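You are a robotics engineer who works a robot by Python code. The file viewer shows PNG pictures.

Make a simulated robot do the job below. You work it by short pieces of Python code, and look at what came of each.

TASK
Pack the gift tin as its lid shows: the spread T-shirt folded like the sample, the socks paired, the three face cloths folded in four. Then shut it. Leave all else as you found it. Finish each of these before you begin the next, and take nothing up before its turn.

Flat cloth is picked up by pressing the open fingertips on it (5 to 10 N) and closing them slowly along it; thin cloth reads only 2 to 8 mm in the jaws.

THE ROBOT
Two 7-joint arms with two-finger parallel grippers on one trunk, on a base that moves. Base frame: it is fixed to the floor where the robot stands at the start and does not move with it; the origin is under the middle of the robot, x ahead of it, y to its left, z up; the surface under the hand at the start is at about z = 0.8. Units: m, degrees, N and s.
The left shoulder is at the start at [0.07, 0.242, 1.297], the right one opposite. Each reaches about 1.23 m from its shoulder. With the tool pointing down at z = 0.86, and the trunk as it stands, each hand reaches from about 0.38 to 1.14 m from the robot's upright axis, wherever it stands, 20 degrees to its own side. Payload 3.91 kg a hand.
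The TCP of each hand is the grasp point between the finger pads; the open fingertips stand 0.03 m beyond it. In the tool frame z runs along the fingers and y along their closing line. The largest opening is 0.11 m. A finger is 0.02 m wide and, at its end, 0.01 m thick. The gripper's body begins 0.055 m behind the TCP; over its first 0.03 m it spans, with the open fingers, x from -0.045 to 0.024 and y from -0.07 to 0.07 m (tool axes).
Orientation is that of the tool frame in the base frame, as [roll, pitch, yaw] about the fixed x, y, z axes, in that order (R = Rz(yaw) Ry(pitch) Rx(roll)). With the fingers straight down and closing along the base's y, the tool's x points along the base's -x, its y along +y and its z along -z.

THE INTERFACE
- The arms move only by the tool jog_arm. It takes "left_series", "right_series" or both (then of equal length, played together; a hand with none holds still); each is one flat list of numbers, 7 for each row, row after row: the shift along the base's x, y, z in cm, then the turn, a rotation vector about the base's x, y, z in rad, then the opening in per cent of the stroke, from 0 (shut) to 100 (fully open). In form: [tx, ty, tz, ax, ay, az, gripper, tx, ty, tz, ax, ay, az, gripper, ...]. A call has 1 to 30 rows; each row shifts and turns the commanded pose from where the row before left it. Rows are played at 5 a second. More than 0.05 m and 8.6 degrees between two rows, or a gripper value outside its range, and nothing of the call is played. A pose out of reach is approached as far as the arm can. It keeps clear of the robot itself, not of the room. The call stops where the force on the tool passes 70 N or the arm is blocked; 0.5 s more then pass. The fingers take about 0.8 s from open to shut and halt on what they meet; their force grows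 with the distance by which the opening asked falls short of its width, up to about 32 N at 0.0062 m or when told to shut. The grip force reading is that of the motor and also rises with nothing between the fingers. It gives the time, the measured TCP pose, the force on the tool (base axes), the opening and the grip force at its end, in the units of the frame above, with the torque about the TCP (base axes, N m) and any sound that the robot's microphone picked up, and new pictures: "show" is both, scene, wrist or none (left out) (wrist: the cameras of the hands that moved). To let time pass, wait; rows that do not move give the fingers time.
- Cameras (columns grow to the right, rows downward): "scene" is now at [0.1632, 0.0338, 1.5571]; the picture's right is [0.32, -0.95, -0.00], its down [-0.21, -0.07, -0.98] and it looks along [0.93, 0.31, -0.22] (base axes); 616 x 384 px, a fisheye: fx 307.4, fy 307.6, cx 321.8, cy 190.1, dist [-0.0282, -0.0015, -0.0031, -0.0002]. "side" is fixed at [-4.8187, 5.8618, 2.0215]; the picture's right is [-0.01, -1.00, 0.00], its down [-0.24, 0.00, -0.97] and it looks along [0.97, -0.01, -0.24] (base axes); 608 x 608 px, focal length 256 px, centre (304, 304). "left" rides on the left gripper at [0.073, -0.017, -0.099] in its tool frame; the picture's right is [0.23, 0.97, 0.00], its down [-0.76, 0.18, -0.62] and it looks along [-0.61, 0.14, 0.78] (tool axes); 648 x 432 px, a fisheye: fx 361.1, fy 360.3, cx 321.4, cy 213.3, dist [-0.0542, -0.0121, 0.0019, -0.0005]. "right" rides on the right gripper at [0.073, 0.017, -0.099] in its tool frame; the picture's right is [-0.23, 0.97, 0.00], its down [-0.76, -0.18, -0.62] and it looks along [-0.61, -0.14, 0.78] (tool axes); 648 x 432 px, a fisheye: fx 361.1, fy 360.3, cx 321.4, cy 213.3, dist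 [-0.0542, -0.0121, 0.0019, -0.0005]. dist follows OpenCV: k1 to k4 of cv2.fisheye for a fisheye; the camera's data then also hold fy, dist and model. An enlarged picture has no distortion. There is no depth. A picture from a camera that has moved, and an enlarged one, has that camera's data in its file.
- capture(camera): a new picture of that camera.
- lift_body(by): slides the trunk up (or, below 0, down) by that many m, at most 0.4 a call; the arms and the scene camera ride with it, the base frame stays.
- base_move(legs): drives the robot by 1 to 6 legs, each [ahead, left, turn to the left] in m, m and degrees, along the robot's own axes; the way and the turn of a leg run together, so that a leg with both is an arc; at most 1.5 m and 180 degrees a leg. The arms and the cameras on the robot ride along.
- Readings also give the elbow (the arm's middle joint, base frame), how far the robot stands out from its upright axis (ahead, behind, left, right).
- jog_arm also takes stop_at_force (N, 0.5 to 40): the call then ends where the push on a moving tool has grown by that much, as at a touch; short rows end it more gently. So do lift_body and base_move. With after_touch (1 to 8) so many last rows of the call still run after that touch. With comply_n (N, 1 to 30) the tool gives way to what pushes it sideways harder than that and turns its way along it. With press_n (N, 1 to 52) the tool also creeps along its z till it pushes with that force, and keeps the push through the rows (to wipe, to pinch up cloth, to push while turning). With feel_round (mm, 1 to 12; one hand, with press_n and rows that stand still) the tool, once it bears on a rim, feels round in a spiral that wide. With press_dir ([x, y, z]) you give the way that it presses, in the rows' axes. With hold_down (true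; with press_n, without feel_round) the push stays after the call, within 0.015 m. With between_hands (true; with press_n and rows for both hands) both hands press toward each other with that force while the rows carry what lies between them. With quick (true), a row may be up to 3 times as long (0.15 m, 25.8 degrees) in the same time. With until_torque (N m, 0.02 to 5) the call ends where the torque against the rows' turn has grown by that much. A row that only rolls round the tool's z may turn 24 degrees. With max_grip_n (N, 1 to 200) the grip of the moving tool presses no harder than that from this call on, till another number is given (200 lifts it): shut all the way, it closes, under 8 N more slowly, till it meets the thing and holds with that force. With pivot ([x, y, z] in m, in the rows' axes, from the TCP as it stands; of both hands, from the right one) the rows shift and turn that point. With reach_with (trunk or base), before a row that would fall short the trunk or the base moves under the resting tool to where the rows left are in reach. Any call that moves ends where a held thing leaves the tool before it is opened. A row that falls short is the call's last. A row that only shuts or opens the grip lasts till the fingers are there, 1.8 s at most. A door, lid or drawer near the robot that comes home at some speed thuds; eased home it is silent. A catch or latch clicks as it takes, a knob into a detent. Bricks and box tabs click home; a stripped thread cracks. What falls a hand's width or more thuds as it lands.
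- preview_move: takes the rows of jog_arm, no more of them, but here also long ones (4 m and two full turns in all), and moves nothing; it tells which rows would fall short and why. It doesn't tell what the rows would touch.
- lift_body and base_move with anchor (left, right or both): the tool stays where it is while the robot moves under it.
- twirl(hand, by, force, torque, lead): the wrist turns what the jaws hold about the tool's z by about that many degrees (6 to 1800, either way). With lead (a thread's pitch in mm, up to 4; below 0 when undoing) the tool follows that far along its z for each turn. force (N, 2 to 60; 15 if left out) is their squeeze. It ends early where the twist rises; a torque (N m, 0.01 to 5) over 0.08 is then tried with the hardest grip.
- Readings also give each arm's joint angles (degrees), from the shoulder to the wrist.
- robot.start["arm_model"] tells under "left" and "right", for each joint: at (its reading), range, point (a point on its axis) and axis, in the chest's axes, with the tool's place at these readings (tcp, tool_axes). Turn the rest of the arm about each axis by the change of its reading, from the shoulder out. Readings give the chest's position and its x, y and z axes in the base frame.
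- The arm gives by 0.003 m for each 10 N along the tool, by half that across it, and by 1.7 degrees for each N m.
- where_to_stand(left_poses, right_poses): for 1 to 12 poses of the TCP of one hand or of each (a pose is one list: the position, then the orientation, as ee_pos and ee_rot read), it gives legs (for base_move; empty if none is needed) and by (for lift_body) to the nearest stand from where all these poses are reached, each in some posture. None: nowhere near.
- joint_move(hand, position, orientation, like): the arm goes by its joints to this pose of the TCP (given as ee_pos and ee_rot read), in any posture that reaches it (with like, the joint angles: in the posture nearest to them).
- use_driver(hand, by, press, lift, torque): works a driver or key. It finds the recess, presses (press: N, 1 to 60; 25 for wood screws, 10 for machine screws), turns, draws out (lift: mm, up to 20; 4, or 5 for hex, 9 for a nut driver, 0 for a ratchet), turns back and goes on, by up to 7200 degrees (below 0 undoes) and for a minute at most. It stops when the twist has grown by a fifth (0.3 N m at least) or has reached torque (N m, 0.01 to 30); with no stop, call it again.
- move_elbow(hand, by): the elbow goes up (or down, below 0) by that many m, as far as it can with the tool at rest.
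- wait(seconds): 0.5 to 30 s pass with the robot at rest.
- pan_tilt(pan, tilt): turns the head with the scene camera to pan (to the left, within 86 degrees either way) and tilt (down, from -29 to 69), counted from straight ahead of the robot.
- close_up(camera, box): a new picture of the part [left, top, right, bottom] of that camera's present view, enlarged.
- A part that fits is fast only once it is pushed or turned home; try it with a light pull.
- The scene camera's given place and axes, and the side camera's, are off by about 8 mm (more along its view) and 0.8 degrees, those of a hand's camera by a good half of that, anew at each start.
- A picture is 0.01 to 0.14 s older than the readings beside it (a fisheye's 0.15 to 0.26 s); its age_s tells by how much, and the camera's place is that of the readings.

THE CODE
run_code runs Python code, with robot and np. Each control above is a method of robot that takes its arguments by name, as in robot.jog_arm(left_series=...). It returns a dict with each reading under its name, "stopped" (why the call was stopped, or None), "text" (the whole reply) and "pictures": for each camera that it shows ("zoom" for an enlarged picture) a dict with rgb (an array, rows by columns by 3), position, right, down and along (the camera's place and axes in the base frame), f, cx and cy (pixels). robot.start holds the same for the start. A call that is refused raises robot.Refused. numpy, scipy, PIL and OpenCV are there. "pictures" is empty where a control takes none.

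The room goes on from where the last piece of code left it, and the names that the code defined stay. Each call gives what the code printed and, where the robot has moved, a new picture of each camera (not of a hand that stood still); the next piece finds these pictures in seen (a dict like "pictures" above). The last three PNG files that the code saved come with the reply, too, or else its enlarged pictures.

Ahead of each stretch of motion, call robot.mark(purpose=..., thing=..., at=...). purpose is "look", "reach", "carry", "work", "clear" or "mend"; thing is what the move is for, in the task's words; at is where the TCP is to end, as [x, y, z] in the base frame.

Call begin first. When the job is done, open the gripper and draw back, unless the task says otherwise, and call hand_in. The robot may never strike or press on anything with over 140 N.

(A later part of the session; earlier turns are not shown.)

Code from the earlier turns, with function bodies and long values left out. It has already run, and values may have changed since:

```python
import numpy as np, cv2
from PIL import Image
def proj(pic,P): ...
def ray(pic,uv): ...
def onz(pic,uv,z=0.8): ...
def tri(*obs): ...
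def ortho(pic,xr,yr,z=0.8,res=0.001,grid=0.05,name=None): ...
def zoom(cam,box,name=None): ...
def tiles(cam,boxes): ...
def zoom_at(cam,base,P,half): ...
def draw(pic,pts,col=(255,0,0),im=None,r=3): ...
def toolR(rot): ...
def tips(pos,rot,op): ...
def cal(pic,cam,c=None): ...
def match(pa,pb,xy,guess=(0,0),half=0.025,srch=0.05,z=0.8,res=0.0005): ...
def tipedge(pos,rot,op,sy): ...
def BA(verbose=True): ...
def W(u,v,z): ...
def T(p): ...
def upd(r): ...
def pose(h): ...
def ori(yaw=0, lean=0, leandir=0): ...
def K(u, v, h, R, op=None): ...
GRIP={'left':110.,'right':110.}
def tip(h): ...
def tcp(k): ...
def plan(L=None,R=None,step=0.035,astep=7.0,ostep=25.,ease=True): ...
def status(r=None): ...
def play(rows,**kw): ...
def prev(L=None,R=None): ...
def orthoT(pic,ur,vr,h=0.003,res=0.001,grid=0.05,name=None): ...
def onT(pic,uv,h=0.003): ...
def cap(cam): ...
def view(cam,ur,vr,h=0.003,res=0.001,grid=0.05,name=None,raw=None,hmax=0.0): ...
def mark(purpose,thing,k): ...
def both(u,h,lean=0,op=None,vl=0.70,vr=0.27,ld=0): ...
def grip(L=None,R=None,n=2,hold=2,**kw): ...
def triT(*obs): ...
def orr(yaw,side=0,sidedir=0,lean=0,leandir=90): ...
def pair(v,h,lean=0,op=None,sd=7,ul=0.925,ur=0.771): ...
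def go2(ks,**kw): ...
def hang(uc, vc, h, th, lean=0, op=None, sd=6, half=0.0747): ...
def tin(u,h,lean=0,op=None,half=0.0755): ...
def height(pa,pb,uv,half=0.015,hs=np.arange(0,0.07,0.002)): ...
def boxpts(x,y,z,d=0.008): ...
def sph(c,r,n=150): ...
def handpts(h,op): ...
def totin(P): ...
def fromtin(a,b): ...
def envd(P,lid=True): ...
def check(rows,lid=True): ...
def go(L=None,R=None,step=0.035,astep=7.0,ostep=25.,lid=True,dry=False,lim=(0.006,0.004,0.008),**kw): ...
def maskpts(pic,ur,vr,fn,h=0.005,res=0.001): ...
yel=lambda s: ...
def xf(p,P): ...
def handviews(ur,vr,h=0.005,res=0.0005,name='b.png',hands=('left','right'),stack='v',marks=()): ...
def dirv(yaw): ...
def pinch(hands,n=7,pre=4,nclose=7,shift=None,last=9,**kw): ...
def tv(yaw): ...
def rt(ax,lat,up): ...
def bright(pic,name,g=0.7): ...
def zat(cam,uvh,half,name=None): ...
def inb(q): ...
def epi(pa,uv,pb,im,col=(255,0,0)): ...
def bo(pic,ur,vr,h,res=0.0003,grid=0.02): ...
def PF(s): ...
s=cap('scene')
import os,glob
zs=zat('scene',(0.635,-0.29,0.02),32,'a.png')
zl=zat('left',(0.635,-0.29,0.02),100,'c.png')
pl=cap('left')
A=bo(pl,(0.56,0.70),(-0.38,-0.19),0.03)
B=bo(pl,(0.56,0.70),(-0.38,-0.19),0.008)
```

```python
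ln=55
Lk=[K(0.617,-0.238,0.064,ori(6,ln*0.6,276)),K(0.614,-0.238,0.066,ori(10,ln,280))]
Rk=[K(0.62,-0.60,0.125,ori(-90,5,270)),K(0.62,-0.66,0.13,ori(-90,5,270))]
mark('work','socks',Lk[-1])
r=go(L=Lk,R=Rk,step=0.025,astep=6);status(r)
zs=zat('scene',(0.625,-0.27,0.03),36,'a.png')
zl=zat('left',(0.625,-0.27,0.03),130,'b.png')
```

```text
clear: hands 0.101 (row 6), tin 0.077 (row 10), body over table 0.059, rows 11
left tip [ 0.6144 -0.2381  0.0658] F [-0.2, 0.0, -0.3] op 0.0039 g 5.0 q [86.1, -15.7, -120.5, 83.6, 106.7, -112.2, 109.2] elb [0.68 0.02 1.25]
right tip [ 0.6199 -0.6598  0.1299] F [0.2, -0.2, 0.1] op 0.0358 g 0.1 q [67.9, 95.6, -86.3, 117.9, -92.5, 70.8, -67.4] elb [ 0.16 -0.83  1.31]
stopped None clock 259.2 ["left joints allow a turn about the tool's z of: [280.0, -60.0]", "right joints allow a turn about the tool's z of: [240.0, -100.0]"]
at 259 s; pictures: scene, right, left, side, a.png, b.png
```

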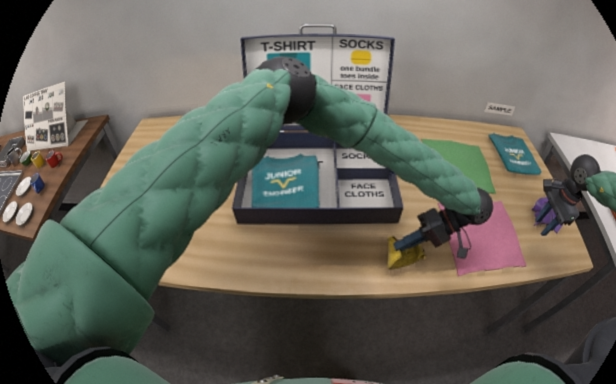

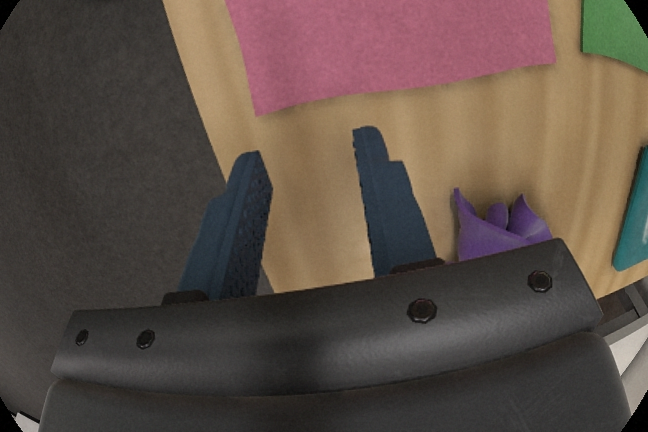

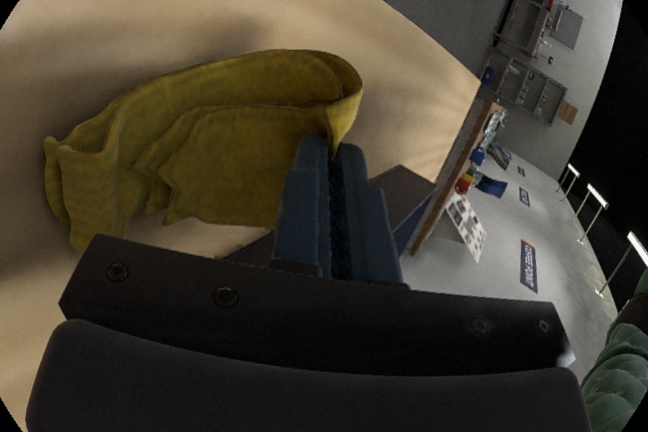

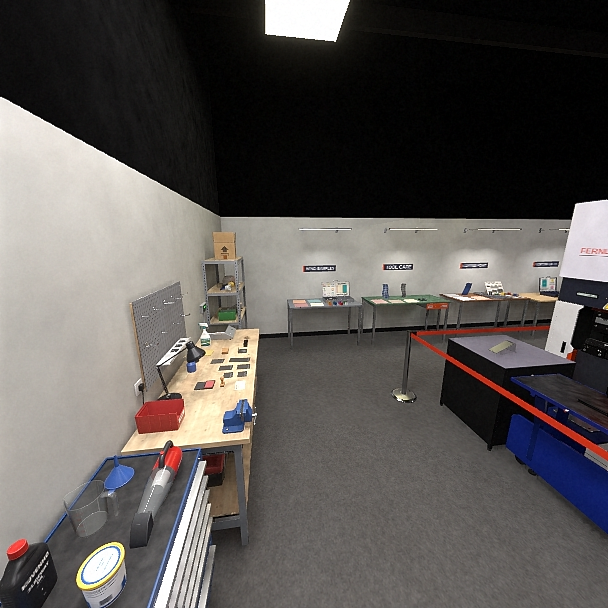

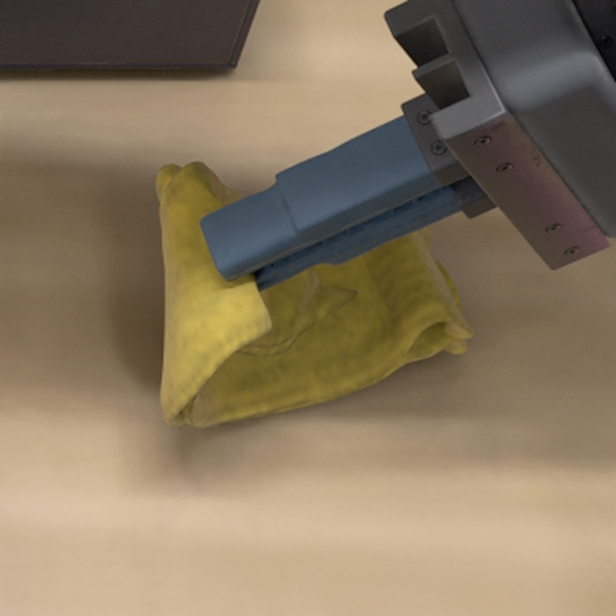

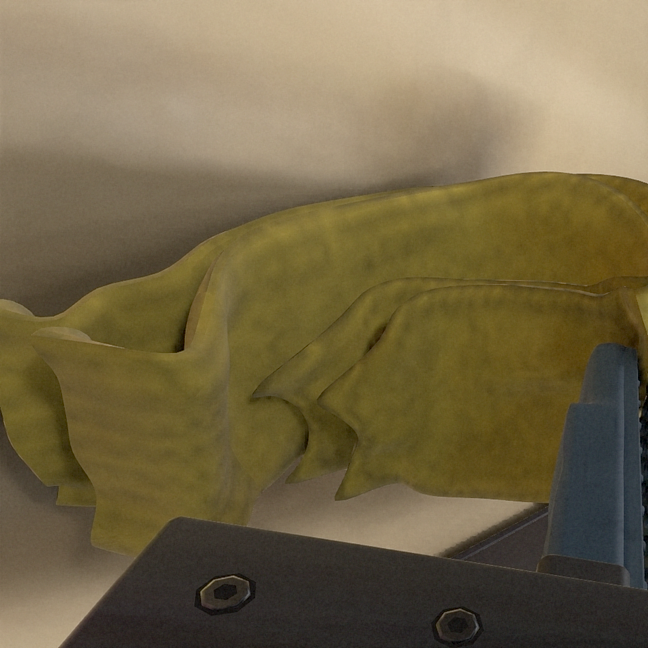

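```python
print('inner toe',triT((zs,(357,293)),(zl,(252,396))))
print('outer toe',triT((zs,(319,285)),(zl,(319,402))))
print('cuff top near',triT((zs,(470,335)),(zl,(33,338))))
print('cuff hump near',triT((zs,(430,322)),(zl,(212,270))))
print('edge top',triT((zs,(270,322)),(zl,(640,290))))
for q in [(163,400),(175,425),(165,170),(200,165),(470,335),(466,350),(425,232)]:
    print(q,onT(zs,q,0.005).round(3),onT(zs,q,0.02).round(3))
zs2=zat('scene',(0.625,-0.29,0.015),24,'a.png')
zl2=zat('left',(0.635,-0.30,0.01),110,'b.png')
```

```text
inner toe (array([ 0.6335, -0.2973,  0.015 ]), array([0.0006, 0.0006]))
outer toe (array([ 0.6355, -0.284 ,  0.0175]), array([0.0001, 0.0001]))
cuff top near (array([ 0.6162, -0.3311,  0.0186]), array([0.0007, 0.0007]))
cuff hump near (array([ 0.606 , -0.3129,  0.0334]), array([0.0065, 0.0065]))
edge top (array([ 0.5912, -0.2494,  0.0668]), array([0.0021, 0.0021]))
(163, 400) [[ 0.598 -0.228  0.005]] [[ 0.59  -0.224  0.02 ]]
(175, 425) [[ 0.589 -0.231  0.005]] [[ 0.582 -0.227  0.02 ]]
(165, 170) [[ 0.689 -0.241  0.005]] [[ 0.679 -0.237  0.02 ]]
(200, 165) [[ 0.691 -0.254  0.005]] [[ 0.681 -0.25   0.02 ]]
(470, 335) [[ 0.625 -0.337  0.005]] [[ 0.616 -0.331  0.02 ]]
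(466, 350) [[ 0.619 -0.334  0.005]] [[ 0.611 -0.328  0.02 ]]
(425, 232) [[ 0.665 -0.33   0.005]] [[ 0.656 -0.324  0.02 ]]
at 259 s; pictures: a.png, b.png
```

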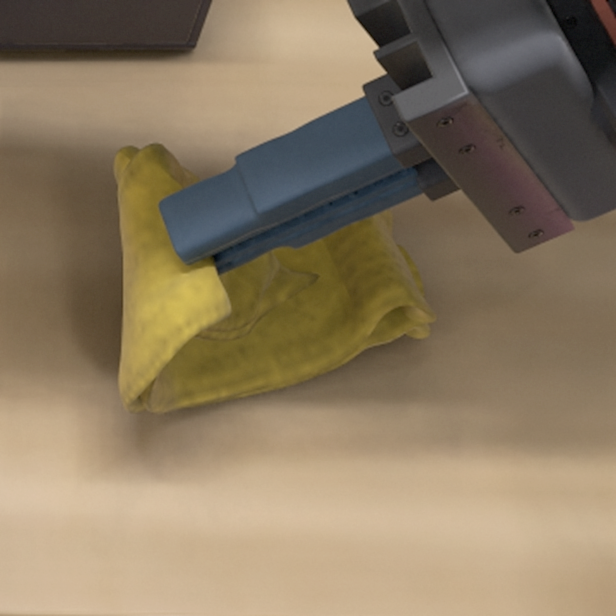

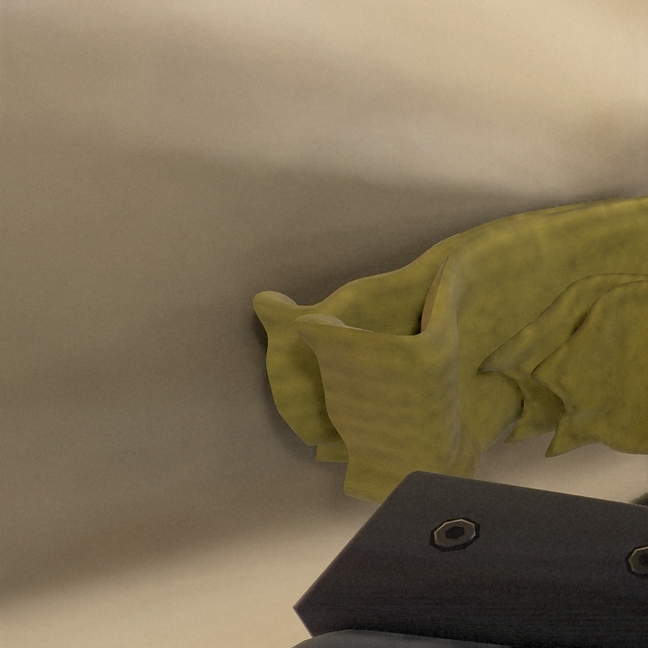

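```python
Lk=[K(0.615,-0.240,0.091,ori(10,54,280))]
mark('work','socks',Lk[-1])
r=go(L=Lk,step=0.012,astep=6,max_grip_n=25);status(r)
zs=zat('scene',(0.625,-0.27,0.03),36,'a.png')
zl=zat('left',(0.625,-0.265,0.03),130,'b.png')
```

```text
clear: hands 0.110 (row 3), tin 0.078 (row 0), body over table 0.064, rows 4
left tip [ 0.6154 -0.2399  0.0907] F [-0.2, -0.1, -0.7] op 0.003 g 31.6 q [87.6, -14.9, -118.7, 85.2, 107.6, -112.9, 109.6] elb [0.68 0.03 1.26]
right tip [ 0.62   -0.6597  0.1299] F [0.2, -0.3, 0.2] op 0.0358 g 0.1 q [67.9, 95.6, -86.3, 117.9, -92.5, 70.8, -67.4] elb [ 0.16 -0.83  1.31]
stopped None clock 260.3 ["left joints allow a turn about the tool's z of: [280.0, -60.0]"]
at 260 s; pictures: scene, left, side, a.png, b.png
```

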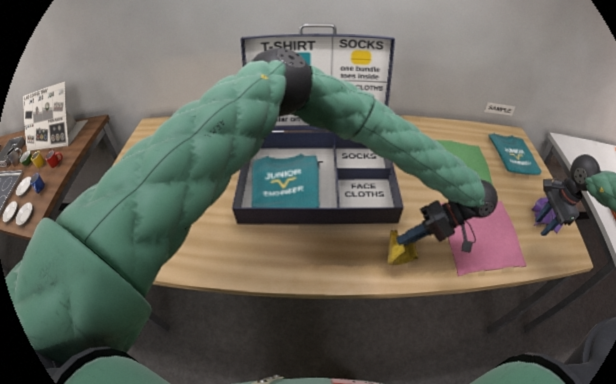

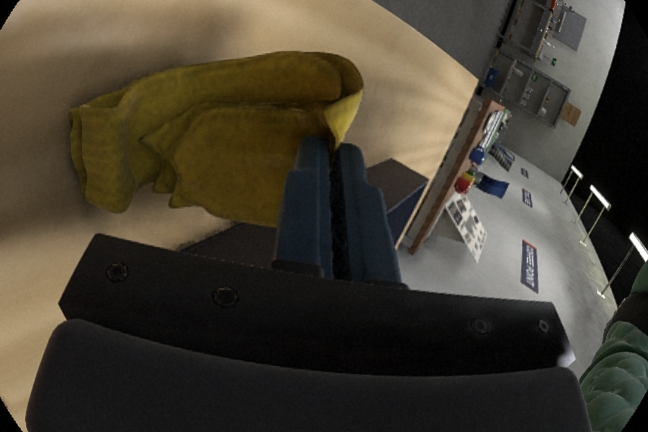

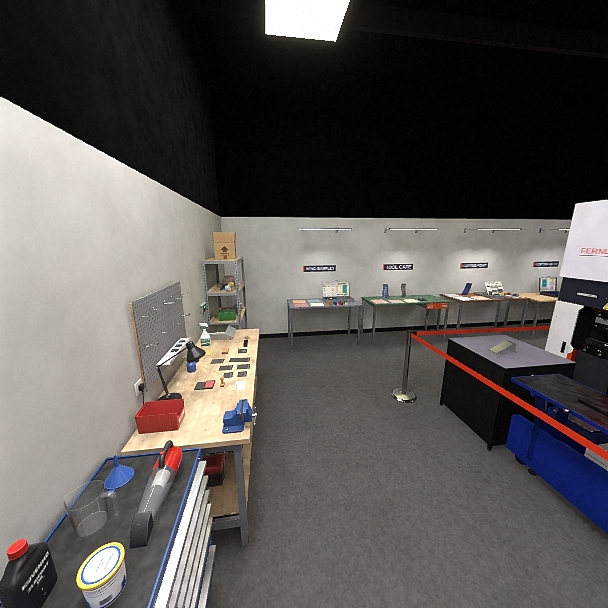

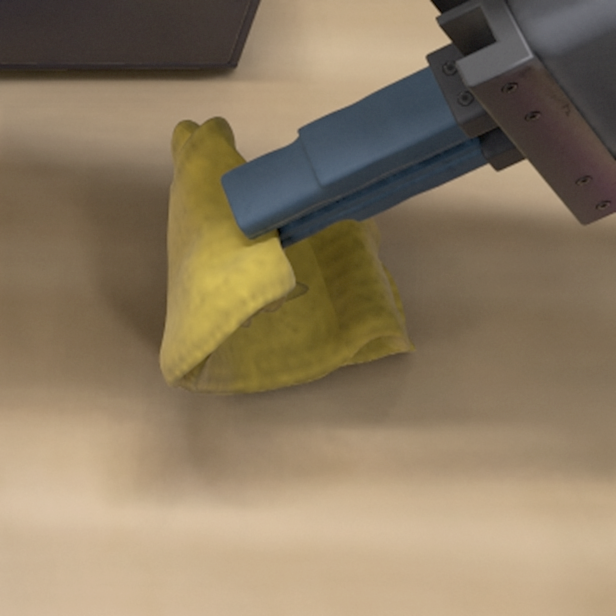

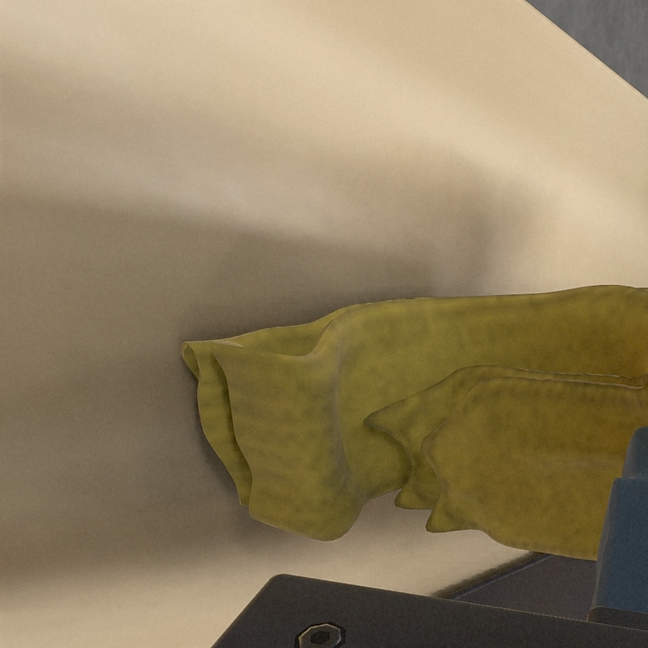

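```python
print('inner toe',triT((zs,(307,290)),(zl,(364,421))))
print('cuff near',triT((zs,(414,350)),(zl,(182,345))))
print('cuff hump near',triT((zs,(370,335)),(zl,(330,325))))
print('cuff far',triT((zs,(376,225)),(zl,(335,538))))
print('edge top',triT((zs,(294,283)),(zl,(645,380))))
pl=cap('left');ps=cap('scene')
print('heel near',triT((zs,(168,383)),(pl,(355,68))))
zs2=zat('scene',(0.625,-0.27,0.03),22,'a.png')
zl2=zat('left',(0.62,-0.255,0.04),170,'b.png')
```

```text
inner toe (array([ 0.6341, -0.28  ,  0.0158]), array([0.0005, 0.0005]))
cuff near (array([ 0.6178, -0.316 ,  0.0054]), array([0.0005, 0.0005]))
cuff hump near (array([ 0.6075, -0.2947,  0.0268]), array([0.0039, 0.0039]))
cuff far (array([ 0.6499, -0.3011,  0.0393]), array([0.003, 0.003]))
edge top (array([ 0.5944, -0.2531,  0.0855]), array([0.0021, 0.0021]))
heel near (array([ 0.5727, -0.2126,  0.0739]), array([0.0039, 0.0039]))
at 260 s; pictures: a.png, b.png
```

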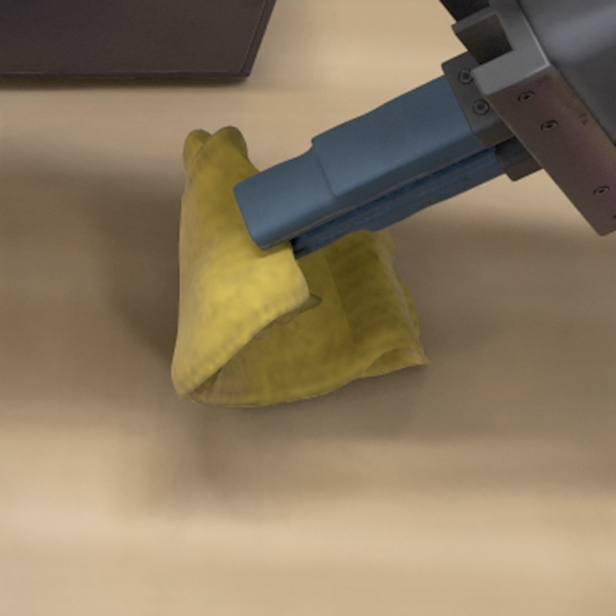

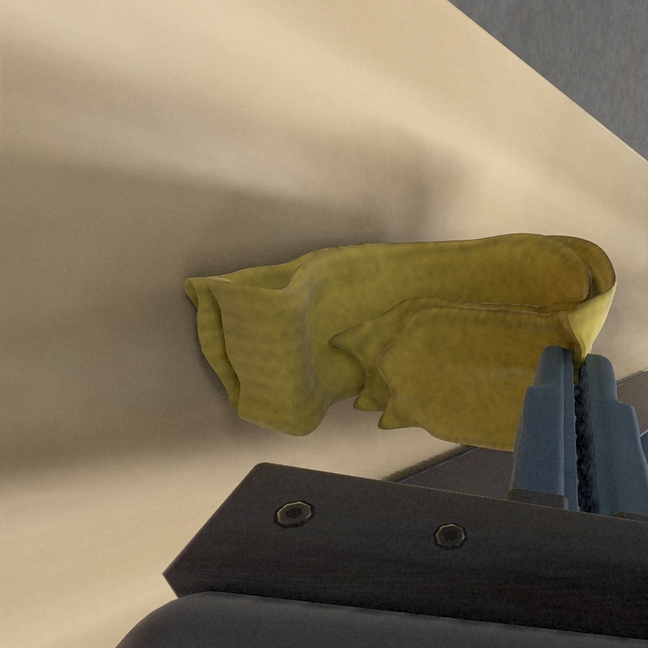

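```python
Lk=[K(0.616,-0.195,0.080,ori(8,25,278)),K(0.618,-0.158,0.056,ori(5,8,95))]
mark('work','socks',Lk[-1])
r=go(L=Lk,step=0.02,astep=7);status(r)
zs=zat('scene',(0.625,-0.24,0.02),44,'a.png')
zl=zat('left',(0.625,-0.24,0.02),170,'b.png')
```

```text
clear: hands 0.120 (row 0), tin 0.085 (row 0), body over table 0.090, rows 11
left tip [ 0.6177 -0.1581  0.0565] F [-0.1, -0.2, -0.1] op 0.0027 g 31.9 q [84.8, 19.1, -111.6, 120.0, 69.6, -64.8, 110.5] elb [0.68 0.35 1.24]
right tip [ 0.6199 -0.6594  0.1305] F [0.2, -0.1, -0.1] op 0.0358 g 0.1 q [67.9, 95.7, -86.3, 117.6, -92.2, 70.7, -67.8] elb [ 0.16 -0.83  1.31]
stopped None clock 262.9 ["left joints allow a turn about the tool's z of: [300.0, -100.0]"]
at 263 s; pictures: scene, left, side, a.png, b.png
```

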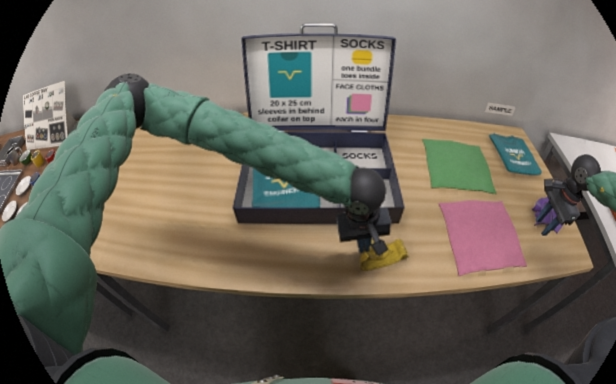

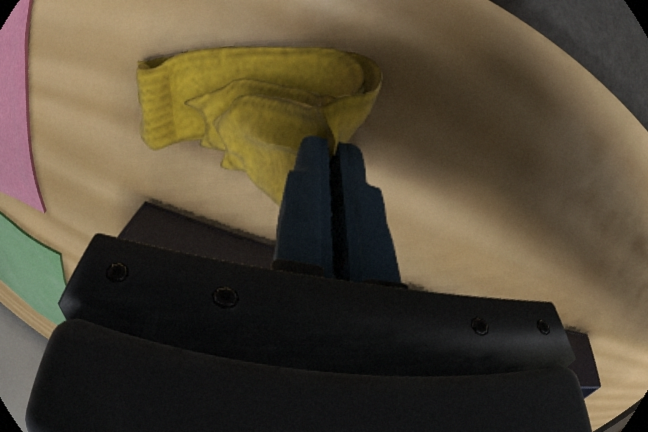

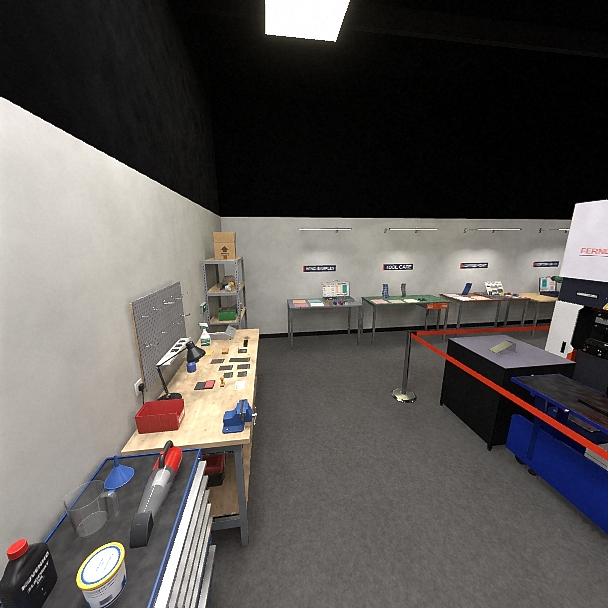

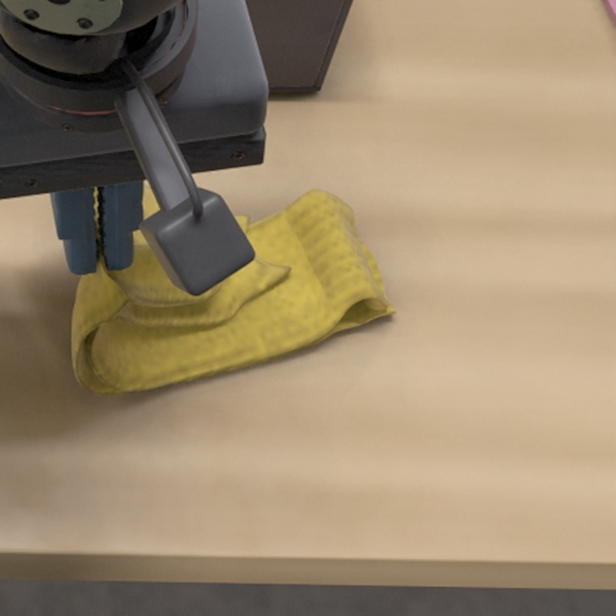

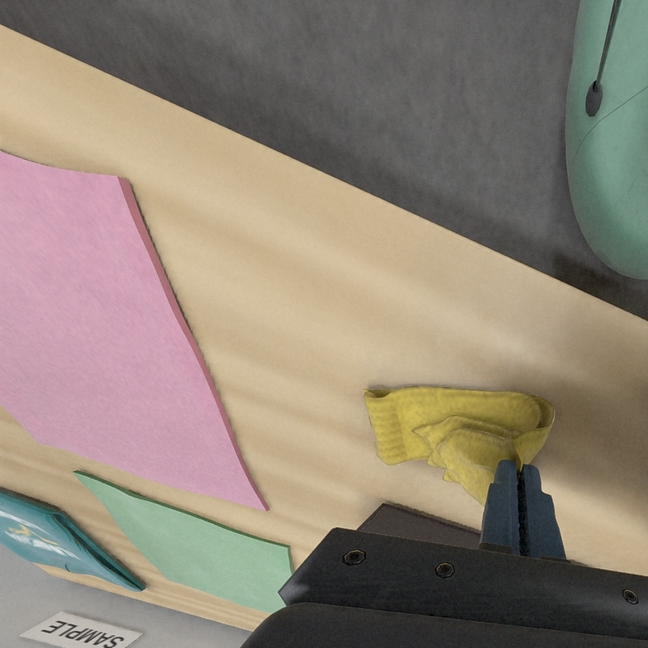

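```python
zs=zat('scene',(0.625,-0.22,0.02),32,'a.png')
zl=zat('left',(0.625,-0.225,0.02),100,'b.png')
pl=cap('left')
A=bo(zl,(0.56,0.70),(-0.32,-0.13),0.02);B=bo(zs,(0.56,0.70),(-0.32,-0.13),0.02)
Image.fromarray(np.vstack([A,B])).save('c.png')
```

```text
at 263 s; pictures: a.png, b.png, c.png
```

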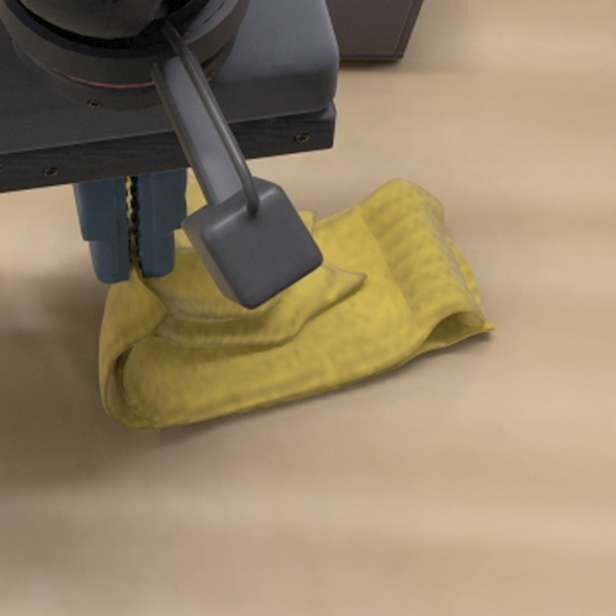

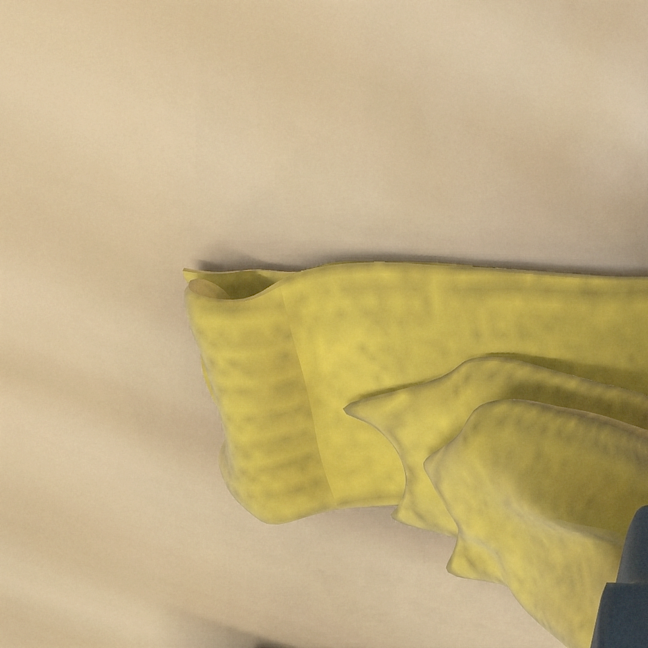

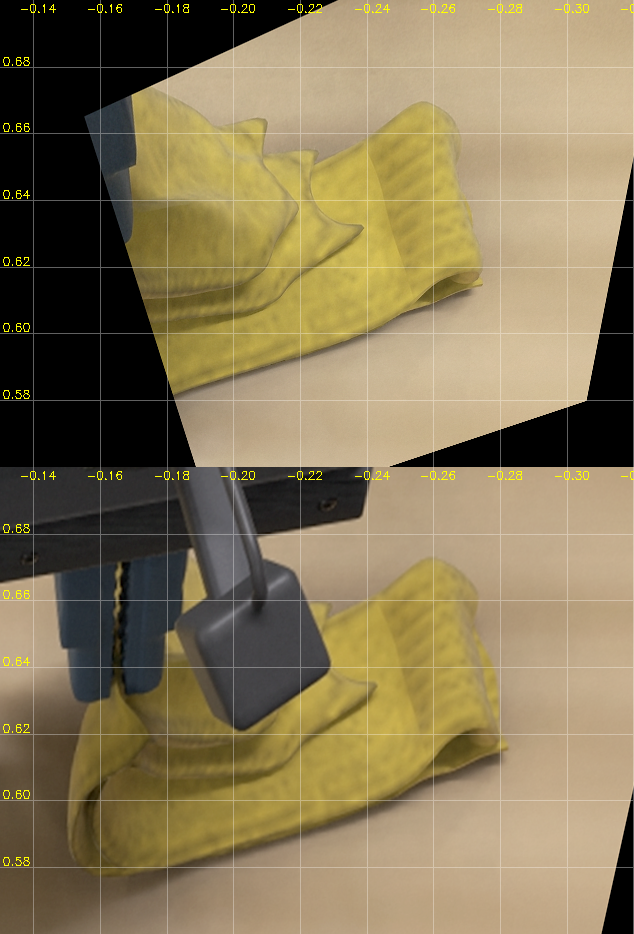

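```python
zs=zat('scene',(0.605,-0.17,0.035),16,'a.png')
zl=zat('left',(0.605,-0.168,0.04),70,'b.png')
zr=zat('right',(0.62,-0.22,0.02),60,'c.png')
```

```text
at 263 s; pictures: a.png, b.png, c.png
```

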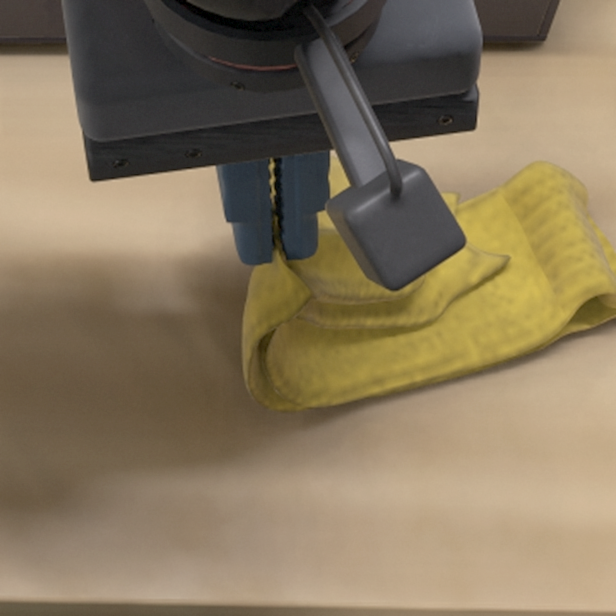

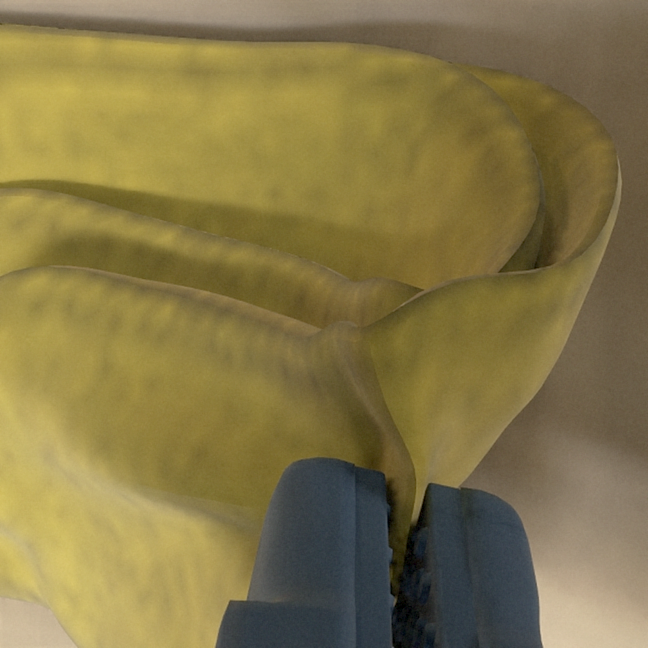

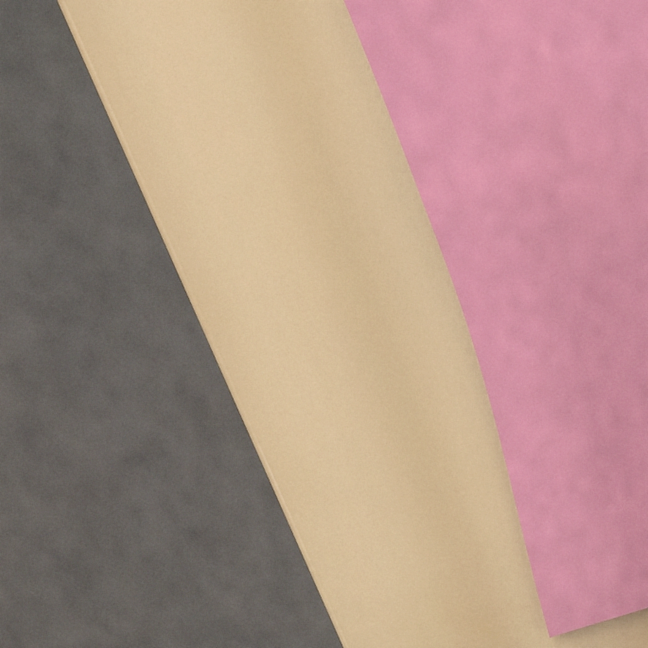

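```python
Lk=[K(0.618,-0.154,0.050,ori(5,20,95)),K(0.618,-0.150,0.044,ori(5,30,95))]
Rk=[K(0.635,-0.42,0.10,ori(-140,6,280),38),K(0.646,-0.282,0.048,ori(-162,5,288),38)]
prev(Lk,Rk)
mark('reach','socks',Rk[-1])
r=go(L=Lk,R=Rk,step=0.04,astep=7.5);status(r)
zs=zat('scene',(0.625,-0.22,0.02),40,'a.png')
zl=zat('left',(0.625,-0.22,0.02),130,'b.png')
zr=zat('right',(0.63,-0.235,0.02),150,'c.png')
```

```text
every row is in reach
clear: hands 0.054 (row 11), tin 0.078 (row 11), body over table 0.084, rows 12
left tip [ 0.6179 -0.1497  0.044 ] F [0.1, -0.1, -0.1] op 0.0025 g 32.3 q [77.0, 30.0, -109.3, 123.7, 56.5, -46.6, 107.6] elb [0.64 0.44 1.18]
right tip [ 0.6458 -0.2817  0.048 ] F [-0.1, -0.5, -0.1] op 0.0358 g 0.1 q [63.4, 61.5, -89.0, 128.2, -111.4, 76.5, 50.5] elb [ 0.43 -0.74  1.17]
stopped None clock 265.9 ["left joints allow a turn about the tool's z of: [350.0, -130.0]", "right joints allow a turn about the tool's z of: [120.0, -220.0]"]
at 266 s; pictures: scene, right, left, side, a.png, b.png, c.png
```

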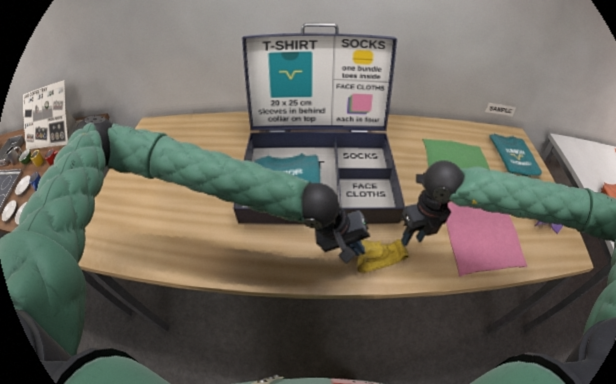

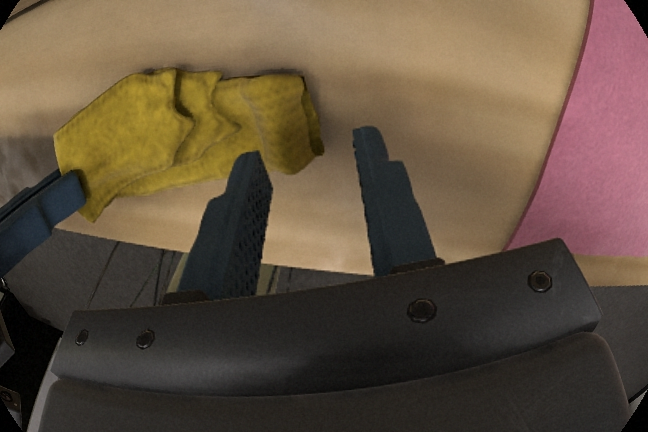

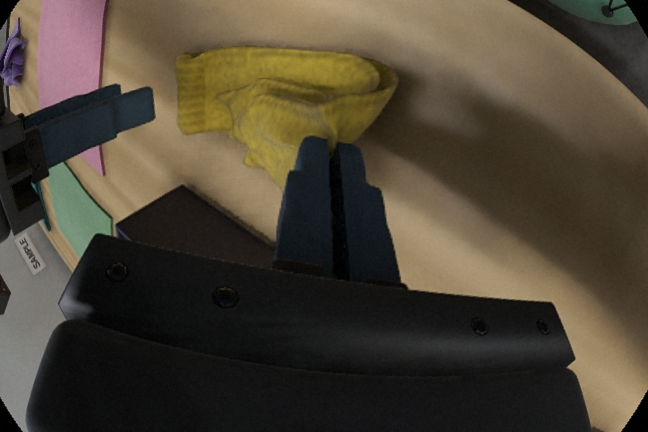

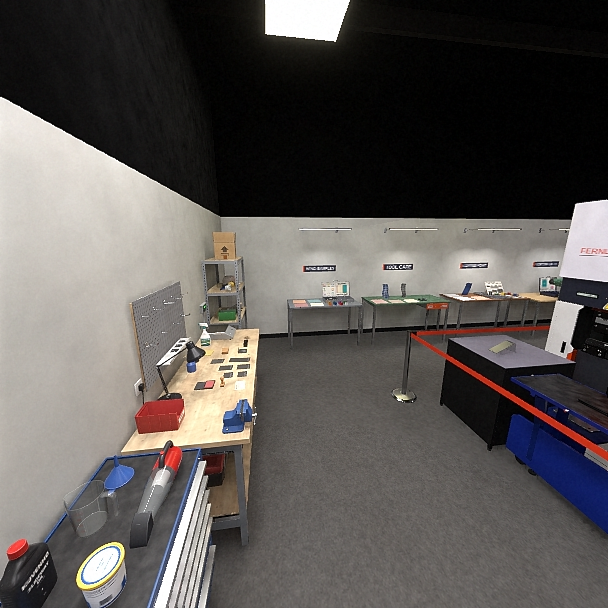

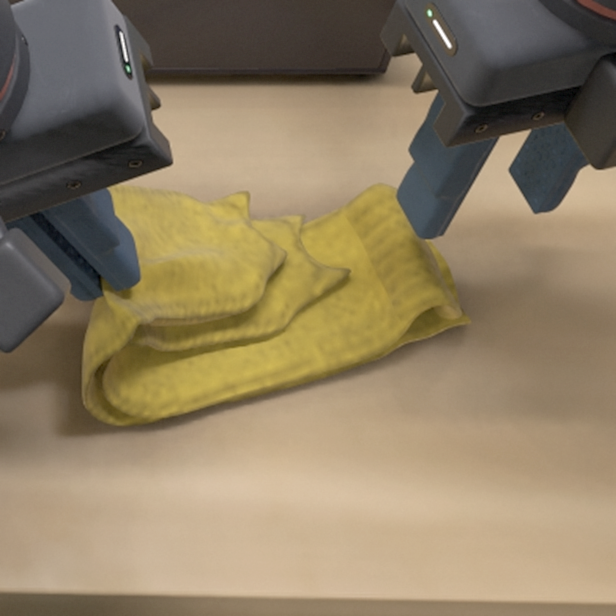

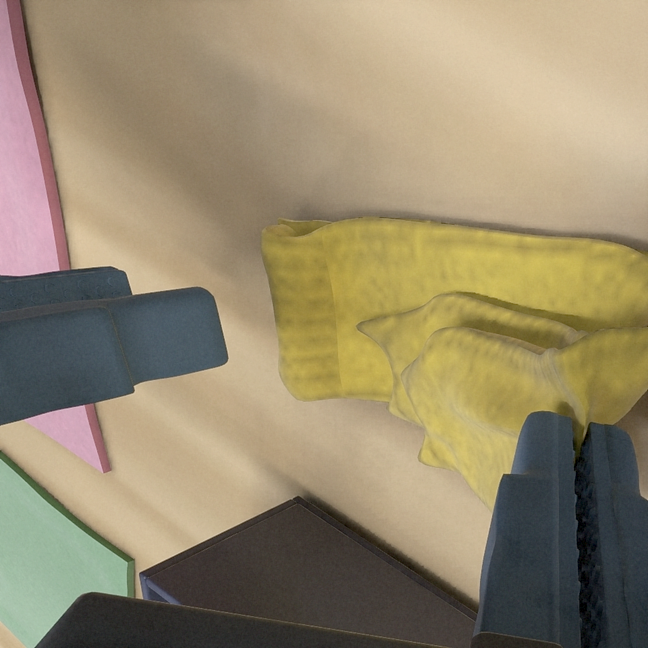

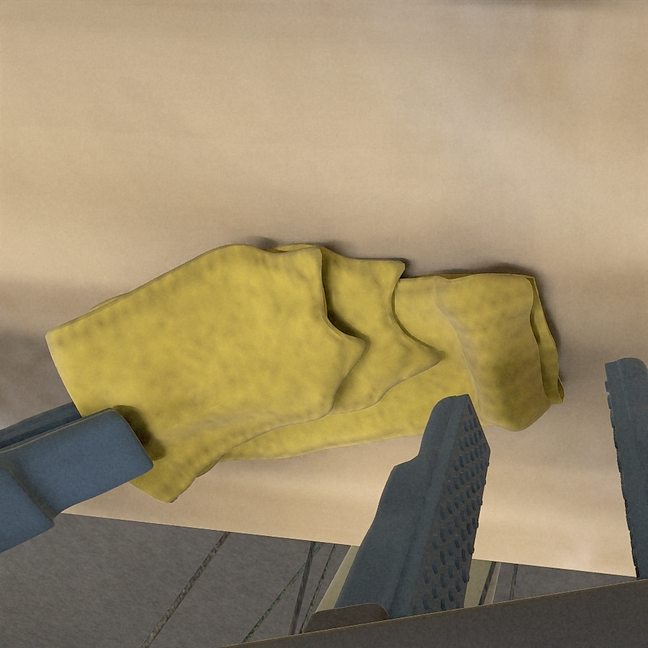

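```python
print('cuff near',triT((zs,(469,320)),(zr,(563,402))))
print('inner toe',triT((zs,(350,271)),(zr,(445,354))),triT((zl,(357,327)),(zr,(445,354))))
print('inner toe far',triT((zs,(303,217)),(zr,(404,262))))
print('outer toe',triT((zs,(285,255)),(zr,(365,342))))
print('outer toe far',triT((zs,(247,193)),(zr,(321,249))))
print('cuff far',onT(zr,(535,277),0.003),onT(zr,(563,402),0.003))
print('rib line',triT((zs,(345,208)),(zr,(437,280))))
A=bo(zr,(0.56,0.70),(-0.32,-0.12),0.008);B=bo(zs,(0.56,0.70),(-0.32,-0.12),0.008)
Image.fromarray(np.vstack([A,B])).save('c.png')
```

```text
cuff near (array([ 0.6238, -0.2857,  0.0069]), array([0.0007, 0.0007]))
inner toe (array([ 0.6402, -0.2441,  0.0115]), array([0.0002, 0.0002])) (array([ 0.6385, -0.2433,  0.0086]), array([0.0004, 0.0004]))
inner toe far (array([ 0.6669, -0.2313,  0.0052]), array([0.0003, 0.0003]))
outer toe (array([ 0.6437, -0.2193,  0.0164]), array([0.0005, 0.0005]))
outer toe far (array([ 0.6711, -0.2093,  0.0141]), array([0., 0.]))
cuff far [[ 0.66601387 -0.2723234   0.003     ]] [[ 0.62179221 -0.28493623  0.003     ]]
rib line (array([ 0.6655, -0.2447,  0.0148]), array([0.0008, 0.0008]))
at 266 s; pictures: c.png
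```

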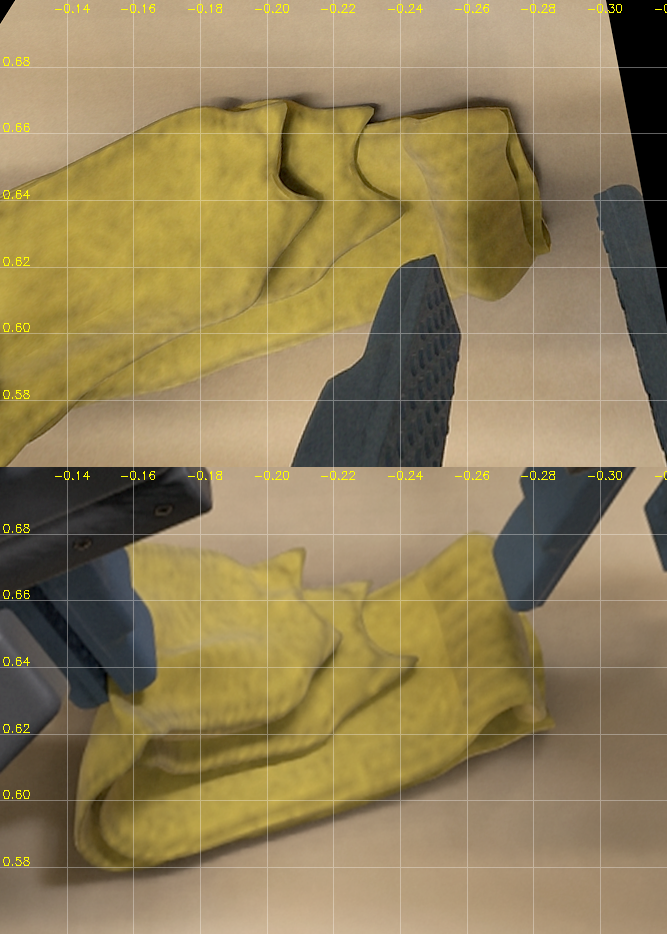

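```python
GRIP['right']=35.8
Rk=[K(0.644,-0.2755,0.028,ori(-163,4,287)),K(0.6437,-0.275,0.010,ori(-163,4,287))]
mark('reach','socks',K(0.639,-0.260,0.0,ori(-163,4,287)))
r=go(R=Rk,step=0.02)
d=W(-np.sin(np.radians(17)),np.cos(np.radians(17)),0)
print(d)
r=pinch(['right'],n=7,shift=d*0.015,max_grip_n=25)
zs=zat('scene',(0.625,-0.22,0.02),40,'a.png')
zl=zat('left',(0.625,-0.22,0.02),130,'b.png')
zr=zat('right',(0.63,-0.245,0.01),150,'c.png')
```

```text
clear: hands 0.048 (row 1), tin 0.049 (row 3), body over table 0.090, rows 4
[-0.41628079  0.90923611  0.        ]
left tip [ 0.618  -0.1497  0.044 ] F [0.2, -0.1, -0.2] op 0.0025 g 32.1 q [77.1, 30.0, -109.3, 123.6, 56.6, -46.5, 107.6] elb [0.64 0.44 1.18]
right tip [ 0.6396 -0.2604  0.002 ] F [1.2, -1.6, 8.5] op 0.0037 g 31.4 q [60.0, 57.8, -90.3, 125.9, -116.1, 76.2, 53.7] elb [ 0.45 -0.72  1.14]
stopped None clock 269.6 ["right joints allow a turn about the tool's z of: [120.0, -230.0]"]
at 270 s; pictures: scene, right, side, a.png, b.png, c.png
```

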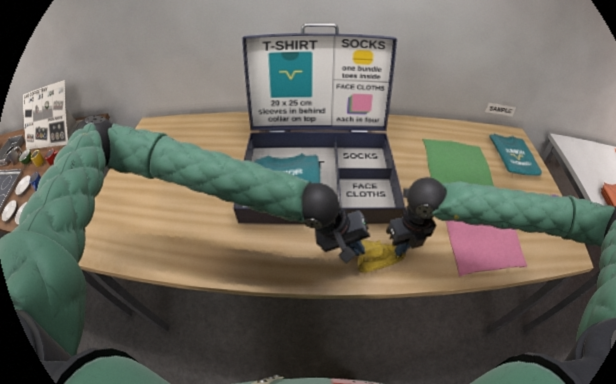

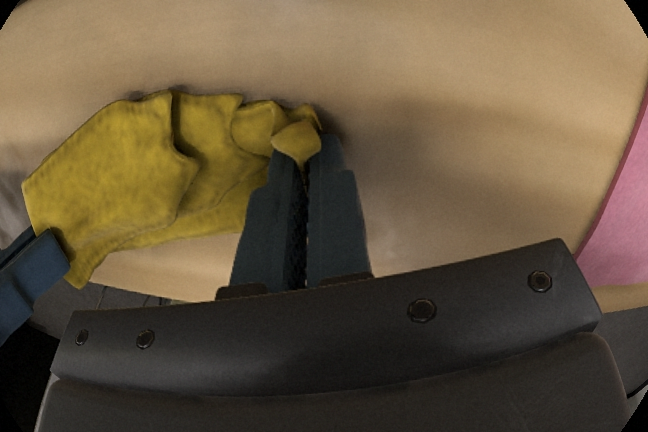

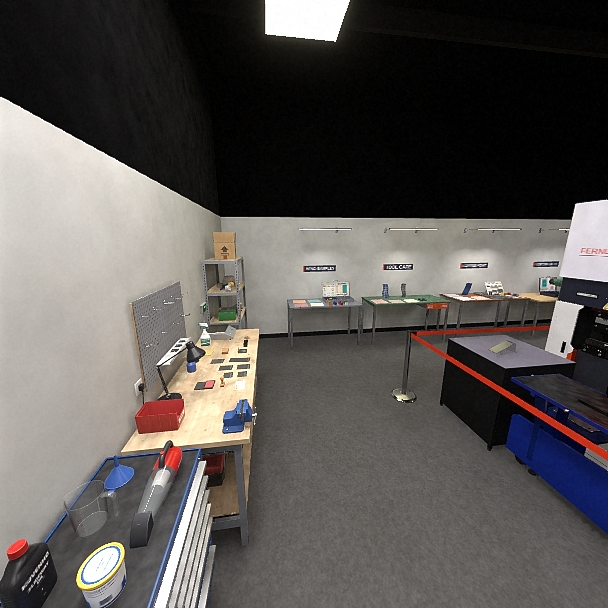

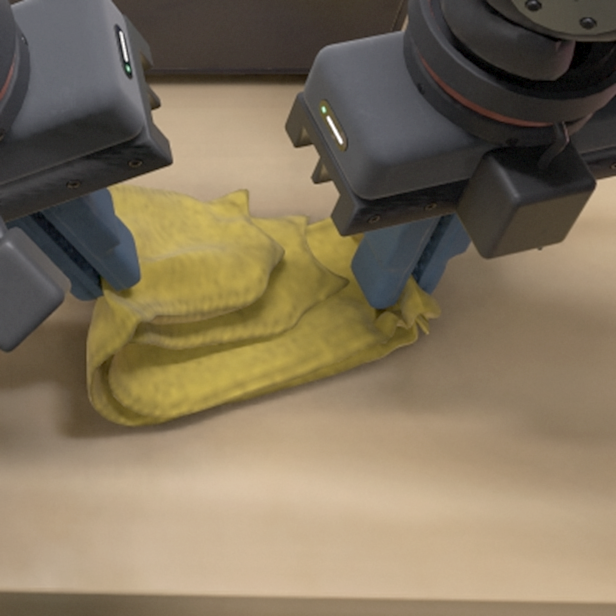

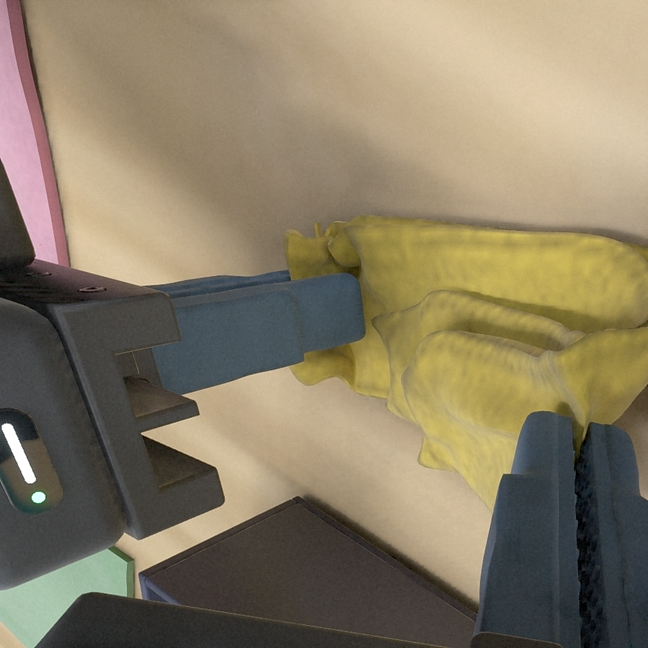

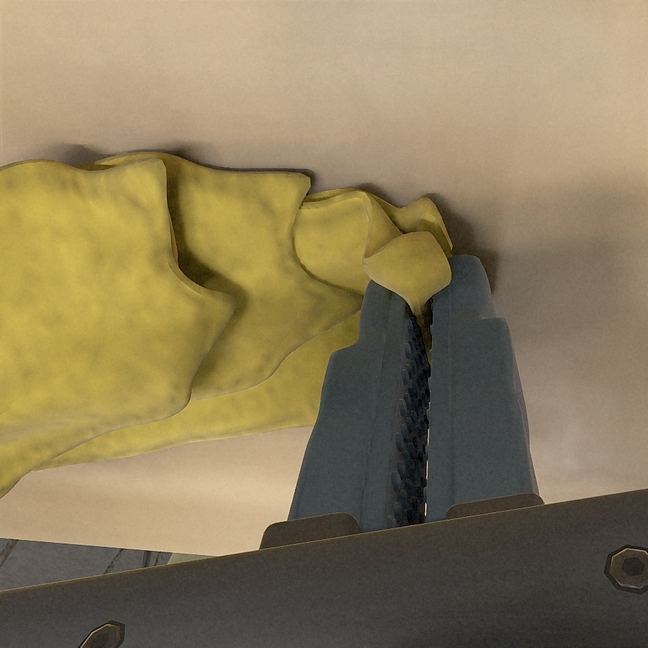

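```python
Lk=[K(0.616,-0.130,0.036,ori(-10,30,80)),K(0.615,-0.120,0.020,ori(-20,28,70))]
mark('work','socks',Lk[-1])
r=go(L=Lk,step=0.012,astep=5);status(r)
zs=zat('scene',(0.625,-0.20,0.02),42,'a.png')
zl=zat('left',(0.625,-0.19,0.02),150,'b.png')
zr=zat('right',(0.625,-0.20,0.01),170,'c.png')
```

```text
clear: hands 0.036 (row 0), tin 0.050 (row 6), body over table 0.063, rows 7
left tip [ 0.6155 -0.1205  0.0196] F [0.3, -0.6, -0.2] op 0.0025 g 32.2 q [83.7, 28.9, -117.5, 119.1, 78.5, -39.7, 69.5] elb [0.65 0.43 1.23]
right tip [ 0.6395 -0.2604  0.0021] F [0.7, -0.5, 7.7] op 0.0039 g 32.2 q [60.0, 57.9, -90.3, 126.0, -116.1, 76.1, 53.7] elb [ 0.45 -0.72  1.14]
stopped None clock 271.5 ["left joints allow a turn about the tool's z of: [240.0, -110.0]"]
at 272 s; pictures: scene, left, side, a.png, b.png, c.png
```

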